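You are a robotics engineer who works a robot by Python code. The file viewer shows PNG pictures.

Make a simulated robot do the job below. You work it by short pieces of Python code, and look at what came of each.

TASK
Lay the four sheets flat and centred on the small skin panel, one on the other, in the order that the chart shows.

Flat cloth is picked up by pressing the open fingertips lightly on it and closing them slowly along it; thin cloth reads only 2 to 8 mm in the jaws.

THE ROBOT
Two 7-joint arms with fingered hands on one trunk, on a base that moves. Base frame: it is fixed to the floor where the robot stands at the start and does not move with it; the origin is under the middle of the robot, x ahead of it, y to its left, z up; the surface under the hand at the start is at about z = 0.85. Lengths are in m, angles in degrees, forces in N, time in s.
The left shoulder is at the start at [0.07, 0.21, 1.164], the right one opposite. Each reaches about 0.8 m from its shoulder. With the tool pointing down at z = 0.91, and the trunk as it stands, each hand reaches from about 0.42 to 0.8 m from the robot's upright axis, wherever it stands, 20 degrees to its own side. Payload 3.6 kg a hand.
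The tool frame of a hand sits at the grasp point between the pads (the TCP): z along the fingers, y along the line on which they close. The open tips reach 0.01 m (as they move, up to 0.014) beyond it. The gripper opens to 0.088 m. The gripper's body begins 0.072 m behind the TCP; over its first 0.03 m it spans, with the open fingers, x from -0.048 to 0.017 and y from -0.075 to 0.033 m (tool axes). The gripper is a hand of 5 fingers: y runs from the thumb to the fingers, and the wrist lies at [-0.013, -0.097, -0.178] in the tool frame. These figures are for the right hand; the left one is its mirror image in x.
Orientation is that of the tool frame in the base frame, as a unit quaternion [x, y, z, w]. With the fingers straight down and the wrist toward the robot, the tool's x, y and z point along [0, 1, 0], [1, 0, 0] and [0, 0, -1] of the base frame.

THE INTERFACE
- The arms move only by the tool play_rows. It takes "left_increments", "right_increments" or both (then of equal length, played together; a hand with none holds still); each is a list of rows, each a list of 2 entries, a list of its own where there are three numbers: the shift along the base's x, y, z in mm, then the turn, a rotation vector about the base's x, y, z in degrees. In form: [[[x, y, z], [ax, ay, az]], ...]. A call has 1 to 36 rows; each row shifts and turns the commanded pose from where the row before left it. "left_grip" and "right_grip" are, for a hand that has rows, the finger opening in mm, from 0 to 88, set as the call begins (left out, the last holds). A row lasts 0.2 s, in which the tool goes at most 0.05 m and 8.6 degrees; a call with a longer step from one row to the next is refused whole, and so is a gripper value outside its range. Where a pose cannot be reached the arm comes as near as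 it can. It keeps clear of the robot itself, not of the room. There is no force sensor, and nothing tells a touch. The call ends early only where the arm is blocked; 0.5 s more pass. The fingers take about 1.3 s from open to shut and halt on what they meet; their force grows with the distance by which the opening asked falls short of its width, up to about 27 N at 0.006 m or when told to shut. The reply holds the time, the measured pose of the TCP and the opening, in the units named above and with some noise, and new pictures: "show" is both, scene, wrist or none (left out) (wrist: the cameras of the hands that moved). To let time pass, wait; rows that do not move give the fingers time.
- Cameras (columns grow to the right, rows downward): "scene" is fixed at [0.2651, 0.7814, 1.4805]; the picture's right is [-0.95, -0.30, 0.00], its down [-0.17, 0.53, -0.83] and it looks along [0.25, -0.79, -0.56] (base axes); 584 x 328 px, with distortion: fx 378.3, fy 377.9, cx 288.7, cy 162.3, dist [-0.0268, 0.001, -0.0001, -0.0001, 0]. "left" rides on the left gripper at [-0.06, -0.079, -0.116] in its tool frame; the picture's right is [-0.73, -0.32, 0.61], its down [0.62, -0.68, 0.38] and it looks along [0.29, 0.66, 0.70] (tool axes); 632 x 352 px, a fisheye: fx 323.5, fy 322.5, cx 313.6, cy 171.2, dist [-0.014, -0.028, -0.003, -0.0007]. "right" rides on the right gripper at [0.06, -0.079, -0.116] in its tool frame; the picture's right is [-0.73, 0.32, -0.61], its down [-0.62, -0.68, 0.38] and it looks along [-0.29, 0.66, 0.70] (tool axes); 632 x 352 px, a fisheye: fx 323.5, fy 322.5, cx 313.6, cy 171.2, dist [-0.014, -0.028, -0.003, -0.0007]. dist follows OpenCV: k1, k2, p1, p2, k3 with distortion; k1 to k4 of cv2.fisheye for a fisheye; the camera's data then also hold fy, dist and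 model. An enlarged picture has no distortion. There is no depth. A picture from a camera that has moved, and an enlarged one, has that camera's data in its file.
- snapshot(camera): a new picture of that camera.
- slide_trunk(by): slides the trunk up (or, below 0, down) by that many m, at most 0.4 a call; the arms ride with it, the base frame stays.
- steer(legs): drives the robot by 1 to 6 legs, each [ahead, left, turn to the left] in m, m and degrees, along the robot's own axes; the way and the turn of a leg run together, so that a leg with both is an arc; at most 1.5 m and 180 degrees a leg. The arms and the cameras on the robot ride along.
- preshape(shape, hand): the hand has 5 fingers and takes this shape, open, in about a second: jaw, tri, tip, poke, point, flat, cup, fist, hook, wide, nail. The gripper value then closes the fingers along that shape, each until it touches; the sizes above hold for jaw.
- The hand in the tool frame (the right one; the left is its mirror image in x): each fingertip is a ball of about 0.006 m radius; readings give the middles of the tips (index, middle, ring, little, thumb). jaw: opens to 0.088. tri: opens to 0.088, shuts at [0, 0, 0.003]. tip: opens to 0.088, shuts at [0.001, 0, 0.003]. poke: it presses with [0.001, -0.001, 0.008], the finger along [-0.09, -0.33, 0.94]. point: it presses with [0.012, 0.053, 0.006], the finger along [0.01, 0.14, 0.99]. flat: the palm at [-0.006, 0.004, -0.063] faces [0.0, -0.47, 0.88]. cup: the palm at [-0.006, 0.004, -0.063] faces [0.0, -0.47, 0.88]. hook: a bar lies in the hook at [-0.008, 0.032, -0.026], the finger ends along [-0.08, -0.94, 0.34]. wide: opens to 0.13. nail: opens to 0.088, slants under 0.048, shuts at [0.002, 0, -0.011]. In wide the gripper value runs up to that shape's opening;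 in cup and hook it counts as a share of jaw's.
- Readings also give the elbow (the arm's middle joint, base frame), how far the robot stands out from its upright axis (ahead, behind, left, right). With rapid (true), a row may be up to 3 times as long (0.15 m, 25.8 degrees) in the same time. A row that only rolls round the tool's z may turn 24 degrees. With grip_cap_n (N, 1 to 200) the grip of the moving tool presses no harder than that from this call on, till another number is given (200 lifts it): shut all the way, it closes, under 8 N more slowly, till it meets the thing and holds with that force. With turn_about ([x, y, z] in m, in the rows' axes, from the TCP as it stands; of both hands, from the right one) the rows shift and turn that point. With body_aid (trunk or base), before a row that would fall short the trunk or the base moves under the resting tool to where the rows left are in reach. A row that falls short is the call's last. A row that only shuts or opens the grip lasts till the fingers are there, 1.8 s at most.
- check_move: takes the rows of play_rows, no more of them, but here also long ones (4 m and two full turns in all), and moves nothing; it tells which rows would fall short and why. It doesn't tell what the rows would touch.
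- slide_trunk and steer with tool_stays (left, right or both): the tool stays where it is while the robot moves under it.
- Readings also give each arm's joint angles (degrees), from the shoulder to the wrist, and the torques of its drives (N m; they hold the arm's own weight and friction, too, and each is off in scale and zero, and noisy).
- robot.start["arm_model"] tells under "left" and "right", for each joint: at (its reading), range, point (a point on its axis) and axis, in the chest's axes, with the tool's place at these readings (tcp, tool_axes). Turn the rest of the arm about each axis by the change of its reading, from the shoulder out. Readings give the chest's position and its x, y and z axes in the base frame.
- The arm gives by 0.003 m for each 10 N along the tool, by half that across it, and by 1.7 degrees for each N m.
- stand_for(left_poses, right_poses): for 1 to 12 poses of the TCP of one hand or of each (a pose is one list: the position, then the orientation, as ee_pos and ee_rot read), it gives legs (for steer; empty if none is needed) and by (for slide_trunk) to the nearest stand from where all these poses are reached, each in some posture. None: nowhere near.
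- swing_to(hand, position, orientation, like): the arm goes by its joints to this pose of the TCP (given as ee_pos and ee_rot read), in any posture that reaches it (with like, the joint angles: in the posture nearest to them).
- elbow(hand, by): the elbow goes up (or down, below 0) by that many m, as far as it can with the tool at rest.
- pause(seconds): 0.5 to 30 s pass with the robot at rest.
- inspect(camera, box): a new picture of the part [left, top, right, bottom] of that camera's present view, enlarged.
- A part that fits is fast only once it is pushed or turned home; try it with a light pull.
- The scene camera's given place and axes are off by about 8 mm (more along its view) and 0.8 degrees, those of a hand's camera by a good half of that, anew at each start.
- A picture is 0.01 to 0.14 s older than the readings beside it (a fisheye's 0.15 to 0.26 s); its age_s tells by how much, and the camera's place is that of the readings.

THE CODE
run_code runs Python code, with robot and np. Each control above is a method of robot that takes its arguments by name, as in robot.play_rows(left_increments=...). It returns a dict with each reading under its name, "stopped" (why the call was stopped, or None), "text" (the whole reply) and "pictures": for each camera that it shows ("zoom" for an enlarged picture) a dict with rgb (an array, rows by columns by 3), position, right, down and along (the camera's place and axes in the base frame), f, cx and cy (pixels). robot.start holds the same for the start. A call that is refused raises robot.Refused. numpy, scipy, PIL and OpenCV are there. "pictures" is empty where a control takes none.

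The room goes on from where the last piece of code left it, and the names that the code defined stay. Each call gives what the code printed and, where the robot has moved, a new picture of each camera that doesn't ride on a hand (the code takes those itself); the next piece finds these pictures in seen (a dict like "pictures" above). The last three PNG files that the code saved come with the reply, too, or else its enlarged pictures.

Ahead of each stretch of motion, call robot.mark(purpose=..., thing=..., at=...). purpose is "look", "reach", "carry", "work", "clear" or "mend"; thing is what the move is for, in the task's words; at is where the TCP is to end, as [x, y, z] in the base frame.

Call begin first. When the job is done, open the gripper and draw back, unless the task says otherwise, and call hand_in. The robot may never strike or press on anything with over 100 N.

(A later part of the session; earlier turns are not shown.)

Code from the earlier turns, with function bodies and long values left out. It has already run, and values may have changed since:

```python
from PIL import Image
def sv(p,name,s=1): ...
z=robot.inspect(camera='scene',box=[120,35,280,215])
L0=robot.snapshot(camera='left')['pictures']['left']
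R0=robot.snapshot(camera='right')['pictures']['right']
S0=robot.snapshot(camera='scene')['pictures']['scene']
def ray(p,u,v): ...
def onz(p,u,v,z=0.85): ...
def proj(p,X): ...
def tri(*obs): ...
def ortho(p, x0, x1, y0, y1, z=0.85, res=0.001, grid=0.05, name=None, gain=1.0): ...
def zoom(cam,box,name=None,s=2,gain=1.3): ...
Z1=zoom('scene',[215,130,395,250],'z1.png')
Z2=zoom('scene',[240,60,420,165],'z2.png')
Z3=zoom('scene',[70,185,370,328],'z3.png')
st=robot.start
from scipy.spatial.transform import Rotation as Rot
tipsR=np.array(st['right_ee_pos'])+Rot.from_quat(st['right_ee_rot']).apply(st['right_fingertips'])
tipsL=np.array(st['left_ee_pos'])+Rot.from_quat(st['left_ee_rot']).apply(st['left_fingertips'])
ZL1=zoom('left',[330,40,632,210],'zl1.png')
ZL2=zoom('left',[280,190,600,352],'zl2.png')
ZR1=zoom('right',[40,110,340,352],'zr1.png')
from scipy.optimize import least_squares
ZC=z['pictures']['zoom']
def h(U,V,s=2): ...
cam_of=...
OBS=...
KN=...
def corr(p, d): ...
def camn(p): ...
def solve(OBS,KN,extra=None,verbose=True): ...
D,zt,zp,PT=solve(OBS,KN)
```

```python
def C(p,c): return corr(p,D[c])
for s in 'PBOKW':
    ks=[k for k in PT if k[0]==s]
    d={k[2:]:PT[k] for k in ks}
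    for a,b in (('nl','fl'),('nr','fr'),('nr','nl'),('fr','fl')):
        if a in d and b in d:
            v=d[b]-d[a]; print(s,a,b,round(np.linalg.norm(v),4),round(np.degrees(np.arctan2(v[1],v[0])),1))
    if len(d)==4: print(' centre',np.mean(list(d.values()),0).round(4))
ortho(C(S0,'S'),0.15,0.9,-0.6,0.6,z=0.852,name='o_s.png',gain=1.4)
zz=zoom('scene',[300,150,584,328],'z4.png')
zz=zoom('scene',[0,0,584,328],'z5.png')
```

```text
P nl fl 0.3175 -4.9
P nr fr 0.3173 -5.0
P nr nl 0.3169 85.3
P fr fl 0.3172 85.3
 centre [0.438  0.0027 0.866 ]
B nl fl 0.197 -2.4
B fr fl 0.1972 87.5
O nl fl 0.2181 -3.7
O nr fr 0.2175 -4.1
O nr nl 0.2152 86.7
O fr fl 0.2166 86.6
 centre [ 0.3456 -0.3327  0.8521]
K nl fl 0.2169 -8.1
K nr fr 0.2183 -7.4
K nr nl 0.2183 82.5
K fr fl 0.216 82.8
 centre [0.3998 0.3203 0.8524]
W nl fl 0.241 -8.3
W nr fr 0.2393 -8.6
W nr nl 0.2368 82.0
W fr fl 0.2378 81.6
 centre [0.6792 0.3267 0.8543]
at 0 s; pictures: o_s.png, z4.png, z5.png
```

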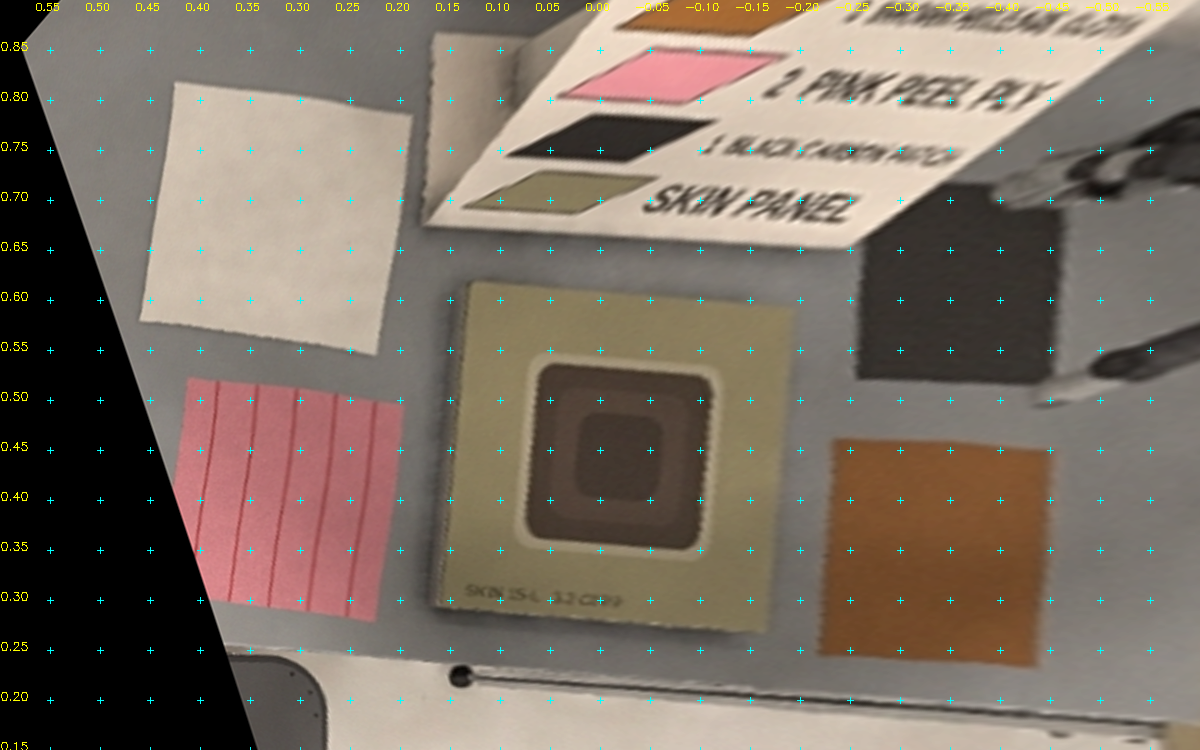

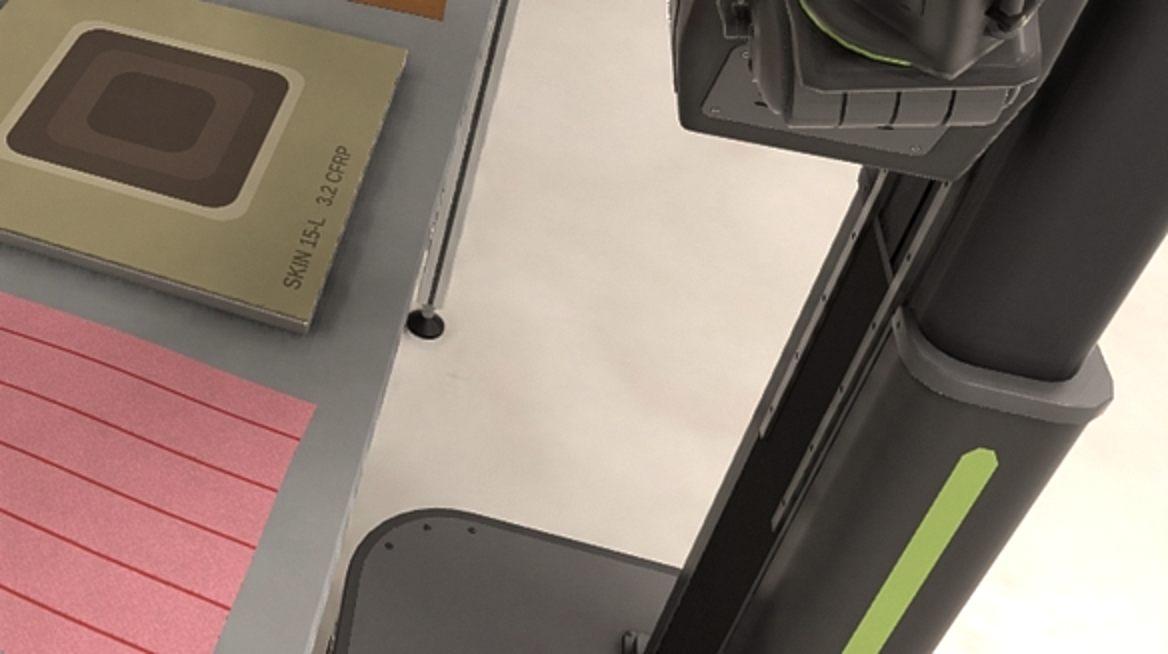

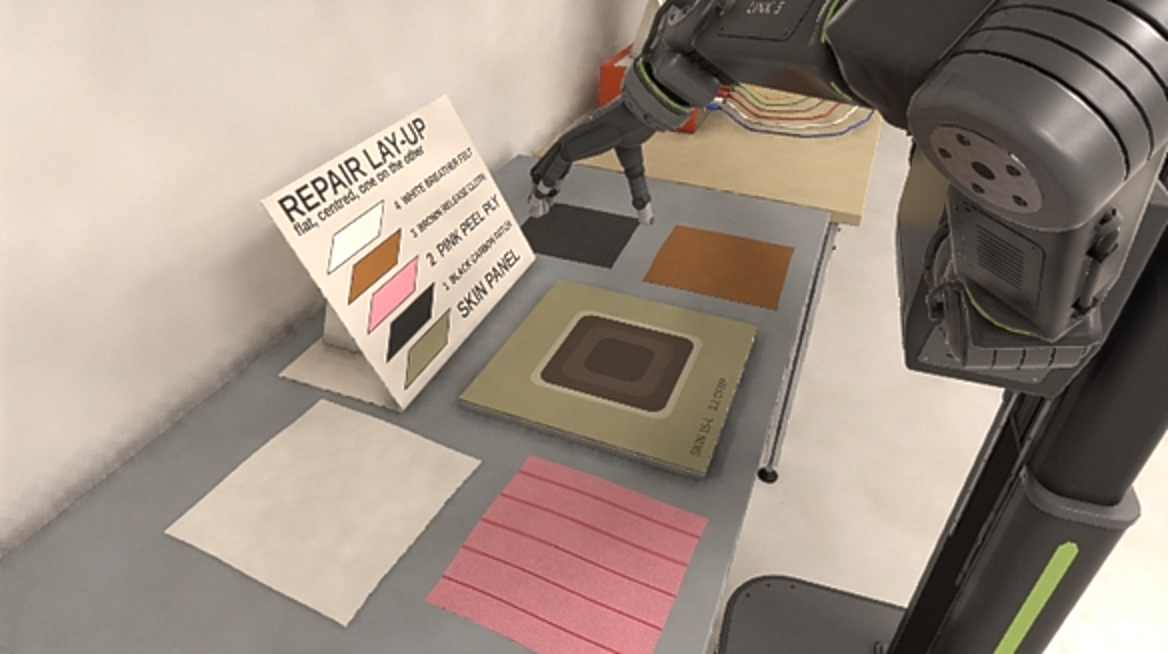

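```python
A1=zoom('scene',[205,225,365,328],'a1.png',gain=1.4)
A2=zoom('scene',[320,105,410,160],'a2.png',gain=1.6)
A3=zoom('right',[150,125,325,305],'a3.png',gain=2.2)
```

```text
at 0 s; pictures: a1.png, a2.png, a3.png
```

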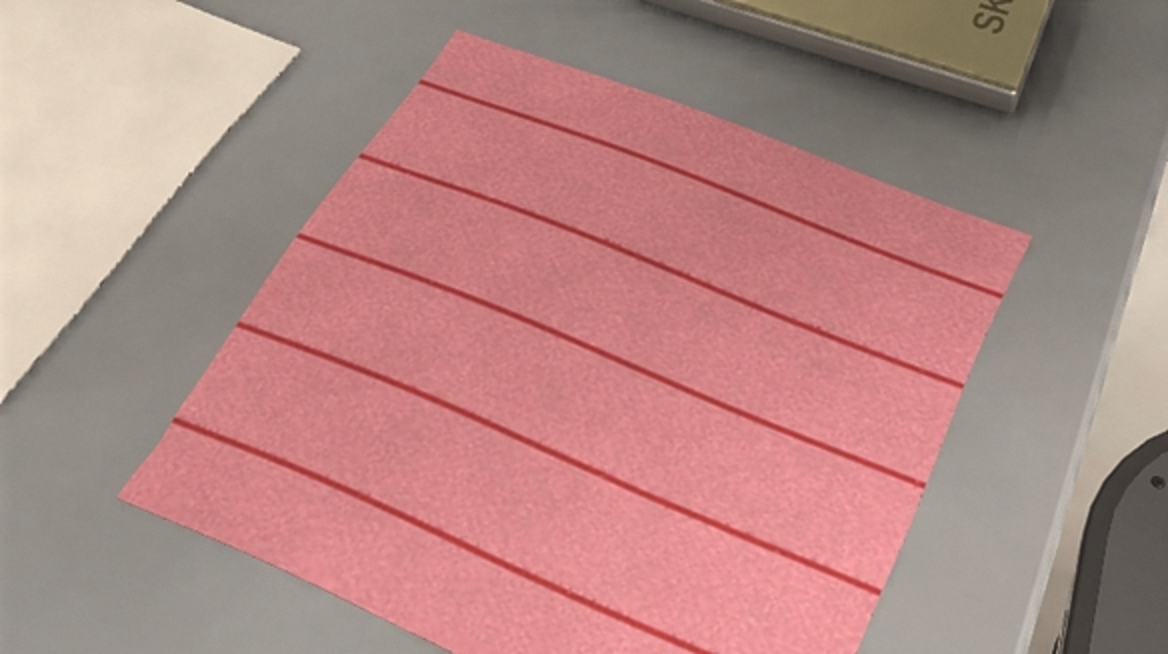

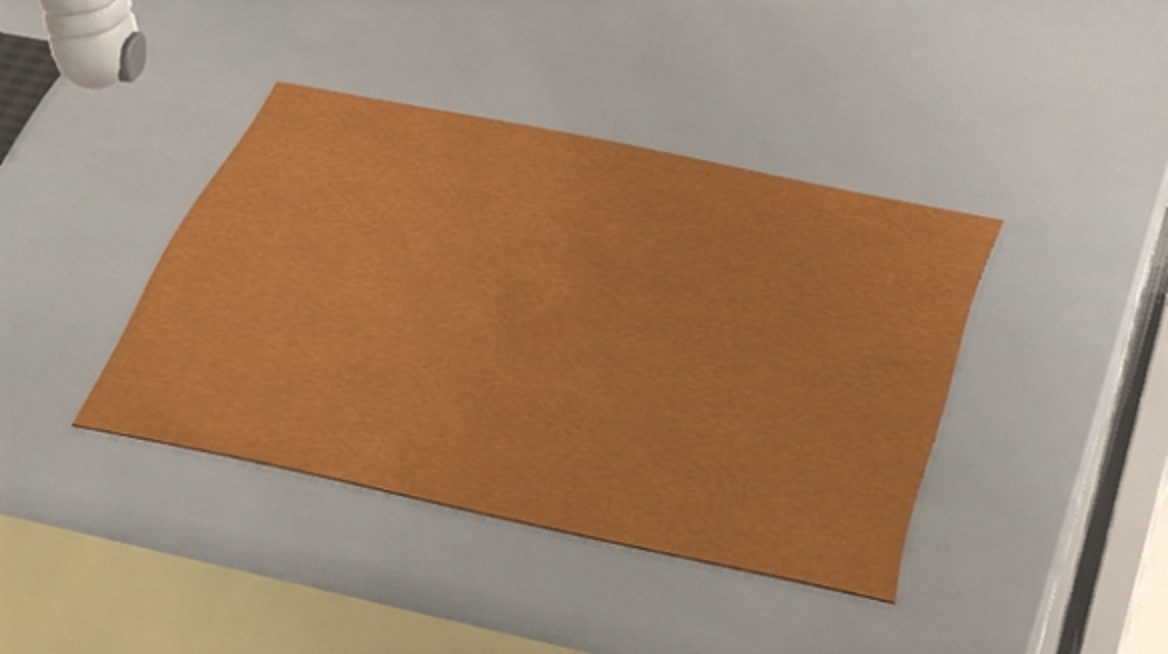

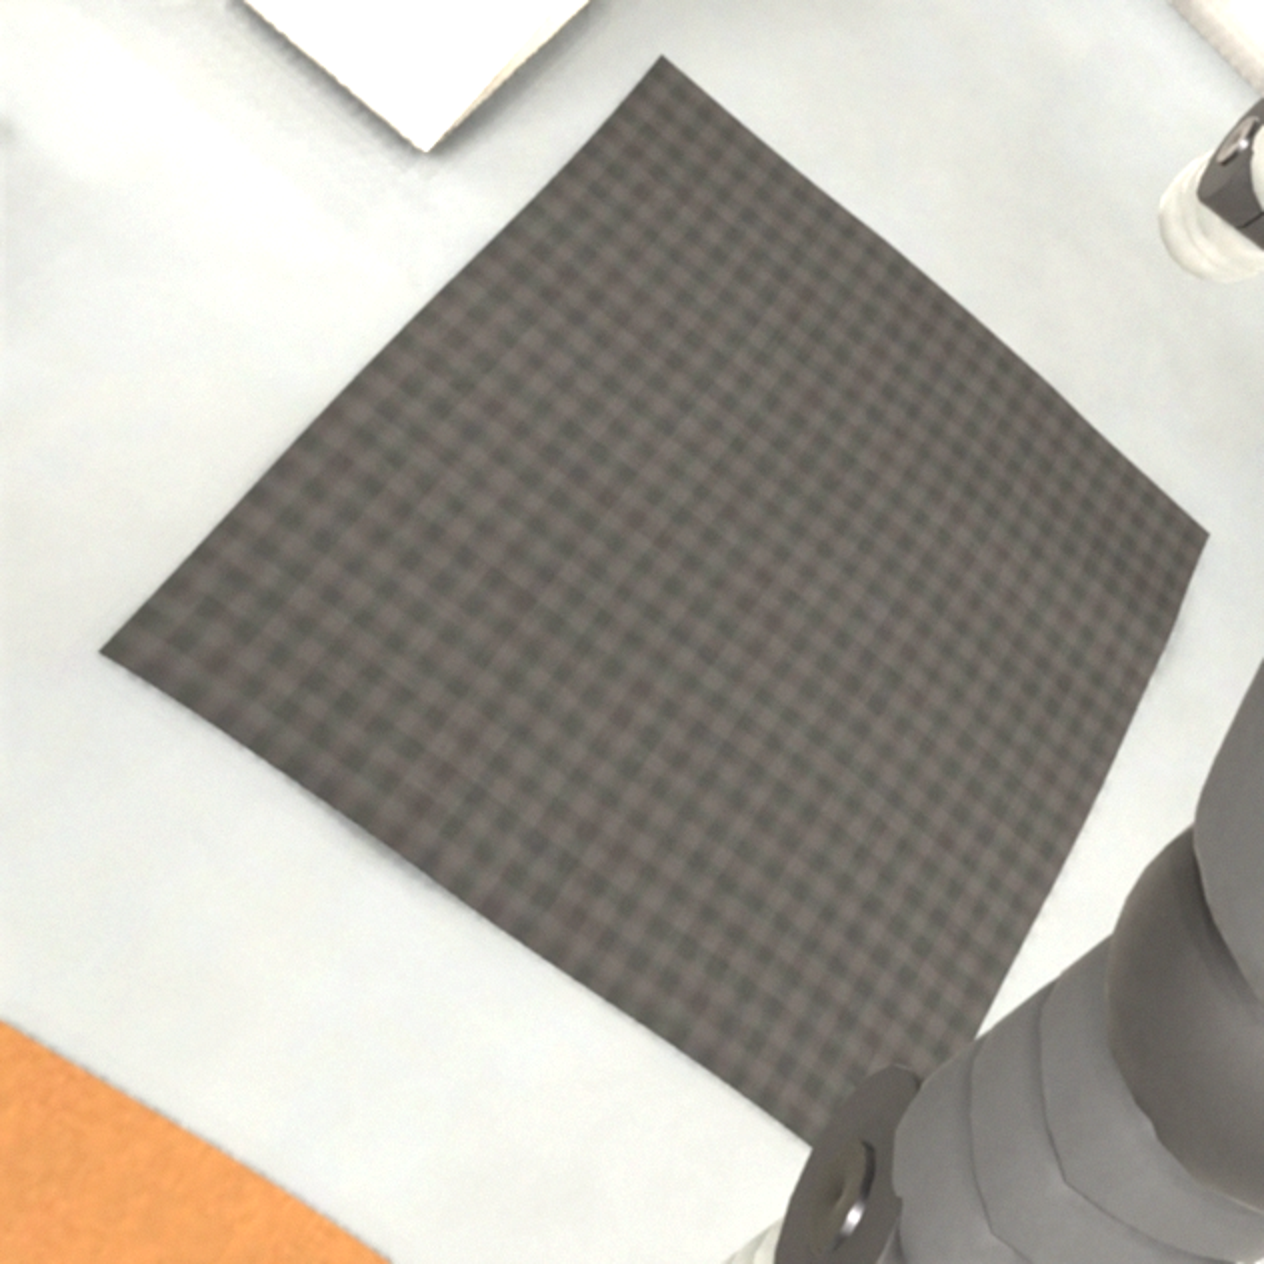

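```python
RD=Rot.from_matrix(np.array([[0,1,0],[1,0,0],[0,0,-1.]]).T)
def Rz(d): return Rot.from_euler('z',d,degrees=True)
def Ry(d): return Rot.from_euler('y',d,degrees=True)
def uv(a): a=np.radians(a); return np.array([np.cos(a),np.sin(a),0]),np.array([-np.sin(a),np.cos(a),0])
SH={'black':(np.array([0.613,-0.357,0]),-2.4,0.197),'brown':(np.array([0.3456,-0.3327,0]),-3.7,0.217),'pink':(np.array([0.3998,0.3203,0]),-7.5,0.217),'white':(np.array([0.6792,0.3267,0]),-8.3,0.238)}
PC=np.array([0.438,0.0027,0]); PA=-4.8
def pair(m,a,sep,toe=10,pitch=0):
    u,v=uv(a)
    return {'left':(m+v*sep/2,Rz(a)*Ry(pitch)*Rz(-toe)*RD),'right':(m-v*sep/2,Rz(a)*Ry(pitch)*Rz(toe)*RD)}
last=robot.start
def meas(r=None):
    r=r or last
    return {hh:(np.array(r[hh+'_ee_pos']),Rot.from_quat(r[hh+'_ee_rot'])) for hh in('left','right')}
def inc(a,b): return [list(map(float,(b[0]-a[0])*1000)),list(map(float,(b[1]*a[1].inv()).as_rotvec(degrees=True)))]
def chk(ways,off=np.zeros(3),start=None):
    cur=start or meas(); rows={'left':[],'right':[]}
    for w in ways:
        for hh in rows:
            t=(w[hh][0]-off,w[hh][1]); rows[hh].append(inc(cur[hh],t)); cur={**cur,hh:t}
    return robot.check_move(left_increments=rows['left'],right_increments=rows['right'])
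def plan(name,g=0.04,e=0.027,toe=10):
    c,a,s=SH[name]; u,v=uv(a); U,V=uv(PA); Z=np.array([0,0,1.]); sep=s-2*e
    m=c+u*(-s/2+g)
    return [pair(m+Z*0.95,a,sep,toe),pair(m+Z*0.86,a,sep,toe),pair(m+u*0.03+Z*1.08,a,sep,toe),pair(PC+U*s/2+Z*1.08,PA,sep,toe),pair(PC+U*(-s/2+g)+Z*0.88,PA,sep,toe)]
for toe in (0,10,20):
    r=chk(plan('black',toe=toe),off=np.array([-0.08,-0.17,0])); print(toe,r['text'])
```

```text
0 left hand would fall short: row 1, 2, 3, 4 (row 1: joint 1, 2, 6 at its end (1 is at the shoulder); short by 0.254 m and 1.0 degrees; another posture of the arm reaches the last pose; with body_aid the robot looks for a place from which the rows are in reach)
right hand would fall short: row 2, 4, 5 (row 2: joint 1, 2 at its end (1 is at the shoulder); short by 0.03 m and 0.0 degrees; another posture of the arm reaches the last pose; with body_aid the robot looks for a place from which the rows are in reach)
left fingertips at the last pose, as now bent (base frame): [[0.513, 0.241, 0.878], [0.515, 0.255, 0.877], [0.516, 0.268, 0.88], [0.515, 0.282, 0.896], [0.414, 0.254, 0.879]]
right fingertips at the last pose, as now bent (base frame): [[0.501, 0.107, 0.879], [0.501, 0.093, 0.878], [0.5, 0.079, 0.881], [0.497, 0.067, 0.897], [0.402, 0.111, 0.88]]
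10 left hand would fall short: row 1, 2, 3, 4 (row 1: joint 1, 2 at its end (1 is at the shoulder); short by 0.247 m and 8.0 degrees; another posture of the arm reaches the last pose; with body_aid the robot looks for a place from which the rows are in reach)
right hand would fall short: row 2, 4, 5 (row 2: joint 1, 2 at its end (1 is at the shoulder); short by 0.024 m and 0.0 degrees; another posture of the arm reaches the last pose; with body_aid the robot looks for a place from which the rows are in reach)
left fingertips at the last pose, as now bent (base frame): [[0.51, 0.232, 0.878], [0.515, 0.246, 0.877], [0.518, 0.259, 0.88], [0.52, 0.272, 0.896], [0.416, 0.262, 0.879]]
right fingertips at the last pose, as now bent (base frame): [[0.5, 0.116, 0.879], [0.502, 0.102, 0.878], [0.504, 0.088, 0.881], [0.503, 0.075, 0.897], [0.402, 0.102, 0.88]]
20 left hand would fall short: row 1, 2, 3, 4 (row 1: joint 1, 2 at its end (1 is at the shoulder); short by 0.24 m and 12.0 degrees; another posture of the arm reaches the last pose; with body_aid the robot looks for a place from which the rows are in reach)
right hand would fall short: row 2, 4, 5 (row 2: joint 1, 2 at its end (1 is at the shoulder); short by 0.024 m and 0.0 degrees; another posture of the arm reaches the last pose; with body_aid the robot looks for a place from which the rows are in reach)
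left fingertips at the last pose, as now bent (base frame): [[0.507, 0.225, 0.878], [0.513, 0.237, 0.877], [0.519, 0.25, 0.88], [0.523, 0.262, 0.896], [0.419, 0.271, 0.879]]
right fingertips at the last pose, as now bent (base frame): [[0.498, 0.124, 0.879], [0.502, 0.111, 0.878], [0.506, 0.097, 0.881], [0.508, 0.084, 0.897], [0.404, 0.093, 0.88]]
at 0 s; pictures: scene
```

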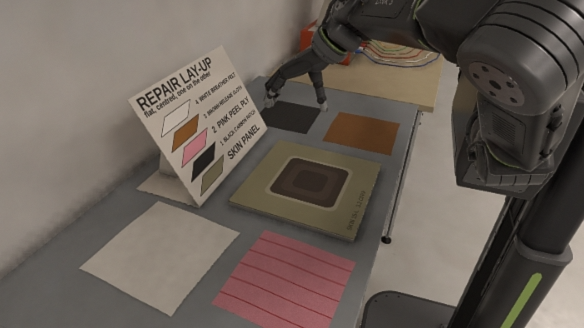

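```python
AM=robot.start['arm_model']
def rodr(a,t):
    K=np.array([[0,-a[2],a[1]],[a[2],0,-a[0]],[-a[1],a[0],0]]); return np.eye(3)+np.sin(t)*K+(1-np.cos(t))*K@K
MM={hh:dict(at=np.array(AM[hh]['at']),rng=np.array(AM[hh]['range']),pt=np.array(AM[hh]['point']),ax=np.array(AM[hh]['axis'])/np.linalg.norm(AM[hh]['axis'],axis=1)[:,None],tcp=np.array(AM[hh]['tcp']),T=np.array(AM[hh]['tool_axes']).T) for hh in('left','right')}
def fk(hh,q,full=False):
    m=MM[hh]; R=np.eye(3); t=np.zeros(3); P=[];A=[]
    for i in range(7):
        P.append(R@m['pt'][i]+t); A.append(R@m['ax'][i])
        Ri=rodr(m['ax'][i],np.radians(q[i]-m['at'][i])); ti=m['pt'][i]-Ri@m['pt'][i]
        t=R@ti+t; R=R@Ri
    p=R@m['tcp']+t; Rt=R@m['T']
    return (p,Rt,np.array(P),np.array(A)) if full else (p,Rt)
def ik(hh,p,R,q0,it=60,wl=1.0):
    m=MM[hh]; q=np.array(q0,float); lo,hi=m['rng'].T; mid=(lo+hi)/2
    Rm=R.as_matrix()
    for k in range(it):
        pp,Rt,P,A=fk(hh,q,True)
        e=np.concatenate([p-pp,0.2*Rot.from_matrix(Rm@Rt.T).as_rotvec()])
        J=np.concatenate([np.cross(A,pp-P).T,0.2*A.T])
        Jp=J.T@np.linalg.inv(J@J.T+1e-4*np.eye(6))
        g=np.exp(-(q-lo)/12)-np.exp(-(hi-q)/12)
        dq=np.degrees(Jp@e)+(np.eye(7)-np.linalg.pinv(J)@J)@(g*8*wl)*(k<it-8)
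        dq*=min(1,10/np.abs(dq).max()); q=np.clip(q+dq,lo,hi)
    pp,Rt,P,A=fk(hh,q,True)
    err=np.linalg.norm(np.concatenate([p-pp,0.2*Rot.from_matrix(Rm@Rt.T).as_rotvec()]))
    return q,err,np.minimum(q-lo,hi-q).min(),P[3]
def follow(ways,base,q0,show=True):
    out={}
    for hh in('left','right'):
        q=q0[hh]; mm=1e9
        for w in ways:
            q,err,mar,el=ik(hh,w[hh][0]-base,w[hh][1],q)
            if show: print(hh,(w[hh][0]).round(3),q.round(0),round(err,4),round(mar),(el+base).round(2))
            mm=min(mm,mar-err*2000)
        out[hh]=round(mm,1)
    return out
qS={hh:MM[hh]['at'] for hh in MM}
qB={'left':np.array([80,40,-60,80,60,-40,60.]),'right':np.array([80,40,-60,80,-60,40,-130.])}
rng=np.random.default_rng(0)
w=plan('black')[1]; base=np.array([-0.08,-0.17,1.1645])
for hh in MM:
    sols=[]
    for k in range(25):
        q,err,mar,el=ik(hh,w[hh][0]-base,w[hh][1],rng.uniform(*MM[hh]['rng'].T),it=120)
        if err<0.002 and not any(np.abs(q-s).max()<15 for s in sols): sols.append(q); print(hh,q.round(0),round(mar),(el+base).round(2))
for dz in (-0.15,-0.25,-0.35):
    print(dz,follow(plan('black'),np.array([-0.08,-0.17,1.1645+dz]),qS))
```

```text
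left [  79.   -8.  -99.   46. -123.   53. -123.] 15 [ 0.28 -0.03  1.1 ]
left [ 69.  -9. -76.  46.  37. -60.  48.] 14 [ 0.27 -0.03  1.06]
left [  80.   -9. -102.   46.   59.  -52.   58.] 14 [ 0.28 -0.03  1.11]
right [  35.   12.   -1.   81. -164.   80.  172.] 0 [ 0.18 -0.44  0.93]
right [  86.   47. -108.   81.   64.  -39.   44.] 39 [ 0.22 -0.58  1.14]
right [  92.   45. -118.   81. -113.   34. -133.] 29 [ 0.22 -0.58  1.16]
right [103. -20. 137.  81. 117.  41.  88.] 3 [ 0.28 -0.29  1.21]
right [ 107.   34. -147.   81.   74.  -18.   60.] 0 [ 0.25 -0.54  1.22]
left [ 0.558 -0.283  0.95 ] [-66. 147.  77.  77.  80. -65.  66.] 0.2919 0 [0.24 0.18 1.12]
left [ 0.558 -0.283  0.86 ] [-66. 147.  69.  82.  73. -57.  76.] 0.3008 0 [0.24 0.19 1.12]
left [ 0.588 -0.284  1.08 ] [-60. 147.  81.  61.  92. -72.  52.] 0.3449 0 [0.23 0.18 1.15]
left [0.542 0.066 1.08 ] [-46. 144.  59.  68. 115. -65.  12.] 0.0 3 [0.19 0.2  1.19]
left [0.386 0.079 0.88 ] [-31. 117.  30. 127.  79. -45.  49.] 0.0 17 [0.09 0.31 1.13]
right [ 0.552 -0.426  0.95 ] [ -51.  138.   49.   83.  -77.   48. -152.] 0.0 9 [ 0.19 -0.57  1.15]
right [ 0.552 -0.426  0.86 ] [ -57.  139.   41.   87.  -84.   36. -143.] 0.0 8 [ 0.2  -0.56  1.13]
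right [ 0.582 -0.427  1.08 ] [ -54.  147.   66.   54.  -71.   69. -168.] 0.0116 0 [ 0.21 -0.52  1.17]
right [ 0.53  -0.077  1.08 ] [ -56.  147.   80.   72.  -88.   77. -116.] 0.2787 0 [ 0.22 -0.52  1.16]
right [ 0.374 -0.064  0.88 ] [ -66.  147.   77.  114. -111.   79.  -74.] 0.2079 0 [ 0.24 -0.52  1.12]
-0.15 {'left': np.float64(-689.9), 'right': np.float64(-557.3)}
left [ 0.558 -0.283  0.95 ] [-61. 147.  80.  70.  90. -71.  58.] 0.3071 0 [0.23 0.18 1.04]
left [ 0.558 -0.283  0.86 ] [-66. 147.  78.  76.  81. -66.  65.] 0.2924 0 [0.24 0.18 1.02]
left [ 0.588 -0.284  1.08 ] [-53. 147.  82.  50. 100. -78.  44.] 0.3873 0 [0.21 0.18 1.08]
left [0.542 0.066 1.08 ] [-46. 147.  67.  44. 118. -80.   2.] 0.0665 0 [0.19 0.19 1.1 ]
left [0.386 0.079 0.88 ] [-22. 118.  38. 121.  98. -56.  37.] 0.0 23 [0.07 0.3  1.06]
right [ 0.552 -0.426  0.95 ] [ -48.  141.   58.   71.  -71.   63. -160.] 0.0 6 [ 0.19 -0.55  1.07]
right [ 0.552 -0.426  0.86 ] [ -51.  138.   50.   82.  -77.   50. -153.] 0.0 9 [ 0.19 -0.57  1.05]
right [ 0.582 -0.427  1.08 ] [ -52.  147.   75.   27.  -72.   81. -172.] 0.1485 0 [ 0.21 -0.52  1.08]
right [ 0.53  -0.077  1.08 ] [ -48.  147.   80.   60.  -79.   81. -125.] 0.3195 0 [ 0.19 -0.52  1.09]
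right [ 0.374 -0.064  0.88 ] [-55. 147.  81. 107. -95.  78. -84.] 0.1935 0 [ 0.21 -0.52  1.07]
-0.25 {'left': np.float64(-774.7), 'right': np.float64(-639.1)}
left [ 0.558 -0.283  0.95 ] [-53. 147.  81.  59. 100. -76.  49.] 0.3424 0 [0.21 0.18 0.98]
left [ 0.558 -0.283  0.86 ] [-60. 147.  81.  69.  90. -72.  57.] 0.3099 0 [0.23 0.18 0.95]
left [ 0.588 -0.284  1.08 ] [-46. 147.  80.  37. 108. -81.  36.] 0.4495 0 [0.19 0.18 1.  ]
left [0.542 0.066 1.08 ] [-43. 147.  64.  15. 122. -81.  -9.] 0.2287 0 [0.18 0.19 1.01]
left [0.386 0.079 0.88 ] [-13. 127.  39. 108. 116. -63.  26.] 0.0 18 [0.06 0.27 1.  ]
right [ 0.552 -0.426  0.95 ] [ -48.  147.   68.   49.  -69.   78. -170.] 0.0307 0 [ 0.2  -0.52  0.99]
right [ 0.552 -0.426  0.86 ] [ -48.  142.   59.   70.  -71.   64. -161.] 0.0 5 [ 0.19 -0.55  0.98]
right [ 0.582 -0.427  1.08 ] [ -47.  147.   68.   10.  -64.   81. -172.] 0.2647 0 [ 0.19 -0.52  0.99]
right [ 0.53  -0.077  1.08 ] [ -66.  147.   80.    2.  -52.   81. -172.] 0.5922 0 [ 0.24 -0.52  0.92]
right [ 0.374 -0.064  0.88 ] [ -66.  147.   87.    2.  -45.   81. -172.] 0.5886 0 [ 0.24 -0.52  0.92]
-0.35 {'left': np.float64(-899.0), 'right': np.float64(-1184.3)}
at 0 s; pictures: none, as the robot has not moved
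```

```python
qB={'left':np.array([80,40,-100,80,60,-40,58.]),'right':np.array([80,40,-100,80,-120,40,-122.])}
for name,bs in {'black':[(-0.02,-0.18),(-0.05,-0.2),(0,-0.22),(-0.05,-0.25)],'pink':[(-0.1,0.17),(-0.15,0.17),(-0.2,0.17)],'brown':[(-0.12,-0.17),(-0.17,-0.17),(-0.22,-0.17)],'white':[(0,0.18),(-0.03,0.2),(0,0.24)]}.items():
    for b in bs:
        print(name,b,[(dz,[float(v) for v in follow(plan(name),np.array([b[0],b[1],1.1645+dz]),qB,False).values()]) for dz in(-0.08,0,0.08)])
follow(plan('black'),np.array([-0.03,-0.2,1.1645]),qB)
```

```text
black (-0.02, -0.18) [(-0.08, [4.7, 13.6]), (0, [8.9, 11.6]), (0.08, [17.5, 10.3])]
black (-0.05, -0.2) [(-0.08, [12.2, 12.7]), (0, [16.1, 11.4]), (0.08, [21.0, 11.6])]
black (0, -0.22) [(-0.08, [4.2, 7.0]), (0, [8.5, 5.1]), (0.08, [17.1, 5.4])]
black (-0.05, -0.25) [(-0.08, [16.9, 3.2]), (0, [20.6, 5.0]), (0.08, [24.1, 5.3])]
pink (-0.1, 0.17) [(-0.08, [11.4, 14.0]), (0, [12.0, 14.6]), (0.08, [16.5, 10.1])]
pink (-0.15, 0.17) [(-0.08, [-44.8, 8.2]), (0, [-1981.8, 14.9]), (0.08, [-2379.5, 16.0])]
pink (-0.2, 0.17) [(-0.08, [-108.0, -97.9]), (0, [-1866.0, -8.7]), (0.08, [-2397.0, 3.1])]
brown (-0.12, -0.17) [(-0.08, [20.3, -4.3]), (0, [15.4, -7.9]), (0.08, [12.0, -14.8])]
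brown (-0.17, -0.17) [(-0.08, [15.0, -856.1]), (0, [18.6, -22.4]), (0.08, [16.8, -10.6])]
brown (-0.22, -0.17) [(-0.08, [-1561.2, -113.1]), (0, [-28.5, -96.0]), (0.08, [-2197.5, -1907.8])]
white (0, 0.18) [(-0.08, [18.9, -120.3]), (0, [14.7, -41.1]), (0.08, [9.7, -50.3])]
white (-0.03, 0.2) [(-0.08, [17.2, -4.3]), (0, [16.3, 4.2]), (0.08, [12.3, 0.3])]
white (0, 0.24) [(-0.08, [12.4, -25.5]), (0, [10.7, 3.0]), (0.08, [9.2, -23.1])]
left [ 0.558 -0.283  0.95 ] [  99.    4. -109.   78.   66.  -58.   73.] 0.0 23 [0.34 0.01 1.2 ]
left [ 0.558 -0.283  0.86 ] [  87.    2. -110.   72.   55.  -54.   76.] 0.0 25 [ 0.34 -0.    1.14]
left [ 0.588 -0.284  1.08 ] [ 113.    0. -110.   65.   89.  -60.   56.] 0.0 21 [ 0.32 -0.02  1.28]
left [0.542 0.066 1.08 ] [ 120.   58. -113.   99.   89.  -57.   27.] 0.0 24 [0.2  0.26 1.25]
left [0.386 0.079 0.88 ] [  87.   83. -110.  132.   44.  -46.   52.] 0.0 12 [0.1  0.31 1.15]
right [ 0.552 -0.426  0.95 ] [  97.   54. -106.  102. -117.   52. -128.] 0.0 29 [ 0.24 -0.64  1.18]
right [ 0.552 -0.426  0.86 ] [  86.   51. -107.   97. -128.   45. -122.] 0.0 36 [ 0.25 -0.63  1.14]
right [ 0.582 -0.427  1.08 ] [ 116.   48. -111.   91.  -95.   58. -141.] 0.0 23 [ 0.25 -0.62  1.26]
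right [ 0.53  -0.077  1.08 ] [ 121.   -5. -115.   74.  -88.   62. -104.] 0.0 18 [ 0.3  -0.35  1.31]
right [ 0.374 -0.064  0.88 ] [ 106.  -13. -122.  103. -119.   68.  -57.] 0.0 10 [ 0.32 -0.32  1.23]
at 0 s; pictures: none, as the robot has not moved
```

```python
print('foot',onz(C(Z1,'S'),*h(1027,600),z=0.01).round(3))
Z4=zoom('scene',[300,150,584,328]); 
for zb in (0.2,0.3):
    print(zb,[onz(C(Z4,'S'),*h(*q),z=zb).round(3) for q in((345,560),(380,518),(440,510),(680,568))])
    print([onz(C(ZL2,'L'),*h(*q),z=zb).round(3) for q in((718,755),(950,1085),(1135,1262))])
print([onz(C(Z2,'S'),*h(*q),z=0.85).round(3) for q in((700,35),(1050,42),(1131,283))])
a=zoom('left',[400,250,632,352],'a1.png',s=1); a=zoom('right',[200,250,450,352],'a2.png',s=1)
a=zoom('scene',[330,0,500,130],'a3.png')
```

```text
foot [ 0.166 -0.723  0.01 ]
0.2 [array([ 0.228, -0.153,  0.2  ]), array([ 0.199, -0.218,  0.2  ]), array([ 0.137, -0.25 ,  0.2  ]), array([-0.116, -0.257,  0.2  ])]
[array([0.046, 0.225, 0.2  ]), array([-0.135,  0.23 ,  0.2  ]), array([-0.204,  0.197,  0.2  ])]
0.3 [array([ 0.231, -0.08 ,  0.3  ]), array([ 0.204, -0.14 ,  0.3  ]), array([ 0.147, -0.169,  0.3  ]), array([-0.086, -0.176,  0.3  ])]
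[array([0.075, 0.215, 0.3  ]), array([-0.088,  0.219,  0.3  ]), array([-0.152,  0.189,  0.3  ])]
[array([ 0.5  , -0.936,  0.85 ]), array([ 0.247, -1.016,  0.85 ]), array([ 0.175, -0.609,  0.85 ])]
at 0 s; pictures: a1.png, a2.png, a3.png
```

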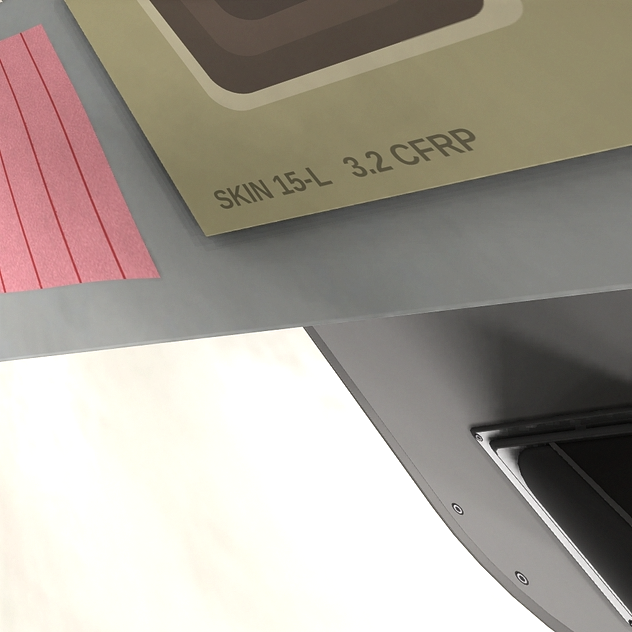

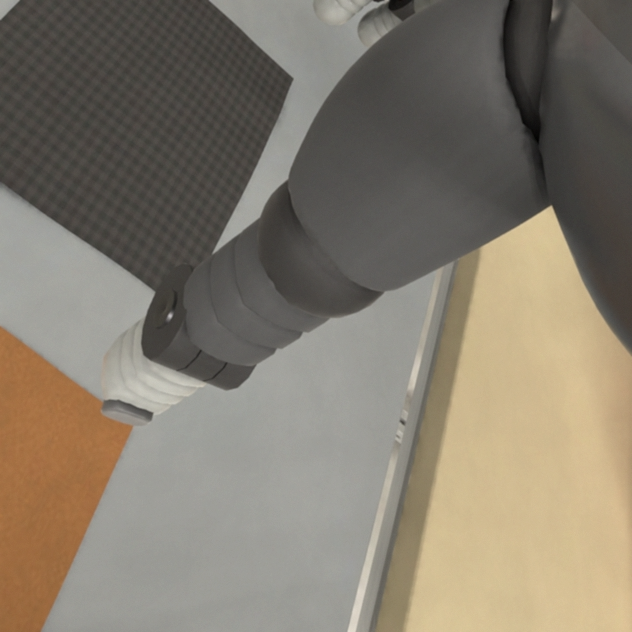

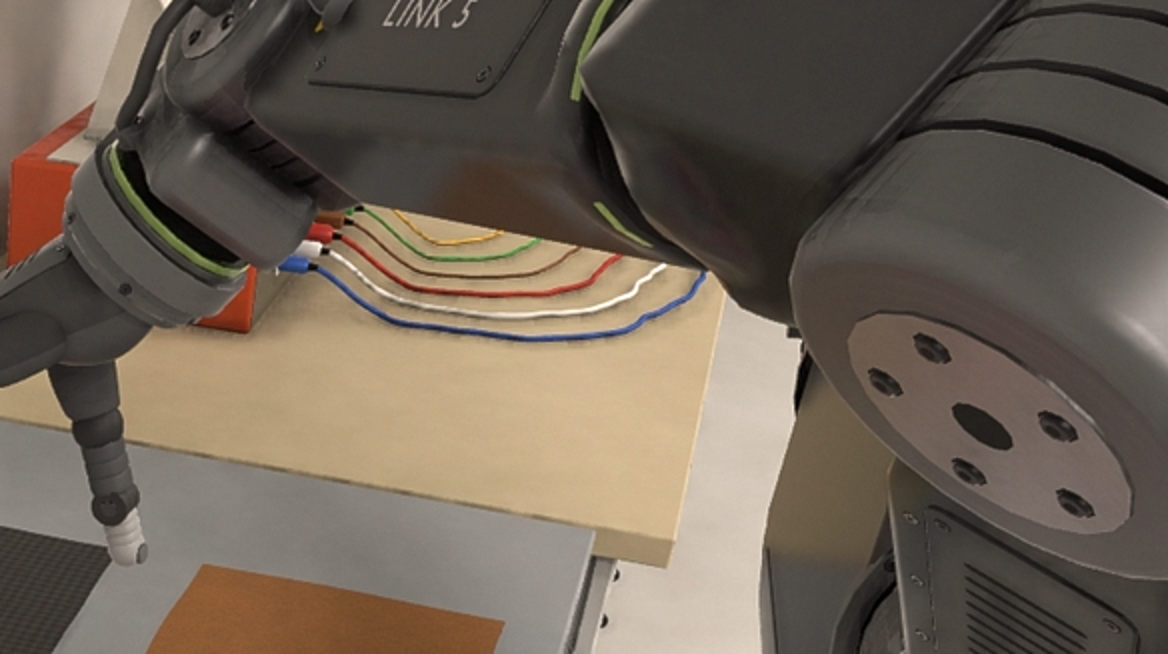

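```python
base=np.array([-0.04,-0.19,1.1645])
c,a,s=SH['black']; u,v=uv(a); Z=np.array([0,0,1.])
hov=pair(c+u*(-s/2+0.04)+Z*0.97,a,s-0.054,10)
qH={}
for hh in MM:
    q,err,mar,el=ik(hh,hov[hh][0]-base,hov[hh][1],qB[hh]); qH[hh]=q; print(hh,q.round(0),err,mar)
    for t in np.linspace(0,1,9):
        p,R,P,A=fk(hh,qS[hh]*(1-t)+q*t,True); print('  ',(p+base).round(3),R[:,2].round(2),(P[3]+base).round(2))
```

```text
left [ 100.    2. -109.   73.   70.  -58.   70.] 1.095345443203031e-16 22.6646812699012
   [ 0.391 -0.019  1.171] [ 0. -0. -1.] [0.11 0.22 1.38]
   [0.423 0.105 1.196] [ 0.14 -0.24 -0.96] [0.06 0.28 1.32]
   [0.44  0.188 1.158] [ 0.23 -0.47 -0.86] [0.04 0.32 1.24]
   [0.47  0.195 1.083] [ 0.22 -0.65 -0.72] [0.07 0.33 1.15]
   [0.514 0.12  1.015] [ 0.11 -0.78 -0.62] [0.13 0.3  1.09]
   [ 0.547 -0.008  0.977] [-0.08 -0.79 -0.61] [0.21 0.25 1.07]
   [ 0.552 -0.14   0.962] [-0.24 -0.65 -0.72] [0.28 0.18 1.09]
   [ 0.545 -0.237  0.957] [-0.23 -0.37 -0.9 ] [0.33 0.09 1.14]
   [ 0.558 -0.283  0.97 ] [-0. -0. -1.] [0.33 0.   1.21]
right [ 100.   54. -106.   99. -112.   53. -133.] 3.6025826859873654e-16 28.216032521418363
   [ 0.419 -0.501  1.139] [ 0. -0. -1.] [ 0.07 -0.66  1.33]
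   [ 0.419 -0.563  1.124] [ 0.05  0.11 -0.99] [ 0.04 -0.68  1.28]
   [ 0.422 -0.595  1.092] [ 0.08  0.21 -0.97] [ 0.03 -0.7   1.24]
   [ 0.435 -0.597  1.051] [ 0.08  0.31 -0.95] [ 0.04 -0.71  1.19]
   [ 0.456 -0.571  1.013] [ 0.06  0.37 -0.93] [ 0.07 -0.71  1.16]
   [ 0.482 -0.528  0.985] [ 0.01  0.38 -0.92] [ 0.11 -0.7   1.14]
   [ 0.507 -0.481  0.968] [-0.03  0.32 -0.95] [ 0.15 -0.68  1.14]
   [ 0.529 -0.443  0.963] [-0.04  0.19 -0.98] [ 0.2  -0.66  1.16]
   [ 0.552 -0.426  0.97 ] [-0. -0. -1.] [ 0.23 -0.63  1.19]
at 0 s; pictures: none, as the robot has not moved
```

```python
def show(r,keys=('t','stopped','left_ee_pos','left_ee_rot','left_gripper_width','right_ee_pos','right_ee_rot','right_gripper_width','left_joint angles','right_joint angles','robot x, y, heading','chest position')):
    global last; last=r
    for k in keys: print(k,r.get(k))
robot.mark(purpose='reach',thing='black carbon patch',at=[float(x) for x in hov['right'][0]])
r=robot.steer(legs=[[-0.04,-0.19,0]]); show(r)
for hh in('right','left'):
    robot.mark(purpose='reach',thing='black carbon patch',at=[float(x) for x in hov[hh][0]])
    try:
        r=robot.swing_to(hand=hh,position=[float(x) for x in hov[hh][0]],orientation=[float(x) for x in hov[hh][1].as_quat()],like=[float(x) for x in qH[hh]]); show(r)
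    except robot.Refused as e: print(hh,'refused',e); break
```

```text
t 2.0
stopped None
left_ee_pos [0.3937, -0.0181, 1.17]
left_ee_rot [0.706, 0.708, 0.001, -0.002]
left_gripper_width 0.0879
right_ee_pos [0.4225, -0.5011, 1.1352]
right_ee_rot [0.706, 0.708, 0.001, -0.003]
right_gripper_width 0.0878
left_joint angles [-16.0, 135.8, 43.5, 125.7, 101.9, -60.9, 67.7]
right_joint angles [-4.6, 120.4, 18.2, 120.0, -82.1, 55.9, -136.7]
robot x, y, heading [-0.0404, -0.1862, 0.2]
chest position [-0.0383, -0.1899, 1.1644]
t 5.8
stopped None
left_ee_pos [0.3948, -0.0179, 1.171]
left_ee_rot [0.707, 0.708, -0.001, -0.001]
left_gripper_width 0.0879
right_ee_pos [0.5525, -0.4262, 0.9692]
right_ee_rot [0.659, 0.752, 0.0, 0.0]
right_gripper_width 0.0879
left_joint angles [-15.7, 135.8, 43.4, 125.7, 102.2, -60.9, 67.5]
right_joint angles [97.9, 55.2, -102.9, 100.4, -113.2, 54.8, -133.0]
robot x, y, heading [-0.0404, -0.1861, 0.2]
chest position [-0.0369, -0.1882, 1.1624]
t 10.1
stopped None
left_ee_pos [0.557, -0.2835, 0.9698]
left_ee_rot [0.78, 0.625, 0.0, 0.001]
left_gripper_width 0.088
right_ee_pos [0.5518, -0.4265, 0.9693]
right_ee_rot [0.659, 0.752, 0.0, 0.0]
right_gripper_width 0.0879
left_joint angles [97.8, 2.9, -104.4, 74.9, 66.0, -61.5, 69.8]
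right_joint angles [98.2, 55.2, -103.9, 100.6, -113.5, 54.2, -132.4]
robot x, y, heading [-0.0404, -0.1861, 0.2]
chest position [-0.0357, -0.1889, 1.1654]
at 10 s; pictures: scene
```

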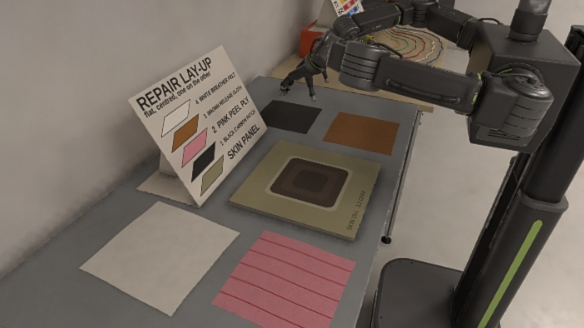

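```python
r1=last
def snap(cam,name=None,gain=1.3,s=2):
    p=robot.snapshot(camera=cam)['pictures'][cam]; cam_of[id(p)]=cam[0].upper(); keep.append(p)
    if name:
        im=Image.fromarray(np.clip(p['rgb']*gain,0,255).astype(np.uint8)); im.resize((im.width*s,im.height*s),Image.BICUBIC).save(name)
    return p
keep=[]
_zoom=zoom
def zoom(cam,box,name=None,s=2,gain=1.3):
    p=_zoom(cam,box,name,s,gain); cam_of[id(p)]=cam[0].upper(); keep.append(p); return p
L1=snap('left','l.png',1.6); R1=snap('right','r.png',1.6)
Z5=zoom('scene',[250,55,350,145],'z5.png',gain=1.6)
def tips(r,hh): return np.array(r[hh+'_ee_pos'])+Rot.from_quat(r[hh+'_ee_rot']).apply(r[hh+'_fingertips'])
print((proj(C(Z5,'S'),tips(r1,'left'))*2).round(),(proj(C(Z5,'S'),tips(r1,'right'))*2).round())
for p,cn in((L1,'L'),(R1,'R'),(Z5,'S')):
    print(cn,{k:(proj(C(p,cn),PT[k])[0]*2).round() for k in('B_nl','B_fl','B_fr','C_br','P_fr','O_fl','O_fr','T_fr')})
```

```text
[[485. 270.]
 [466. 283.]
 [451. 287.]
 [441. 266.]
 [677. 324.]] [[568. 177.]
 [570. 168.]
 [575. 152.]
 [583. 110.]
 [774. 189.]]
L {'B_nl': array([830., 681.]), 'B_fl': array([602., 366.]), 'B_fr': array([852.,  94.]), 'C_br': array([626., 487.]), 'P_fr': array([581., 684.]), 'O_fl': array([873., 825.]), 'O_fr': array([1282.,  384.]), 'T_fr': array([ 870., -118.])}
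R {'B_nl': array([ 71., 266.]), 'B_fl': array([399.,  79.]), 'B_fr': array([645., 352.]), 'C_br': array([275.,  88.]), 'P_fr': array([110.,  47.]), 'O_fl': array([-40., 315.]), 'O_fr': array([313., 784.]), 'T_fr': array([892., 434.])}
S {'B_nl': array([629., 575.]), 'B_fl': array([230., 495.]), 'B_fr': array([387., 326.]), 'C_br': array([347., 538.]), 'P_fr': array([434., 616.]), 'O_fl': array([744., 622.]), 'O_fr': array([869., 412.]), 'T_fr': array([286., 150.])}
at 10 s; pictures: l.png, r.png, z5.png
```

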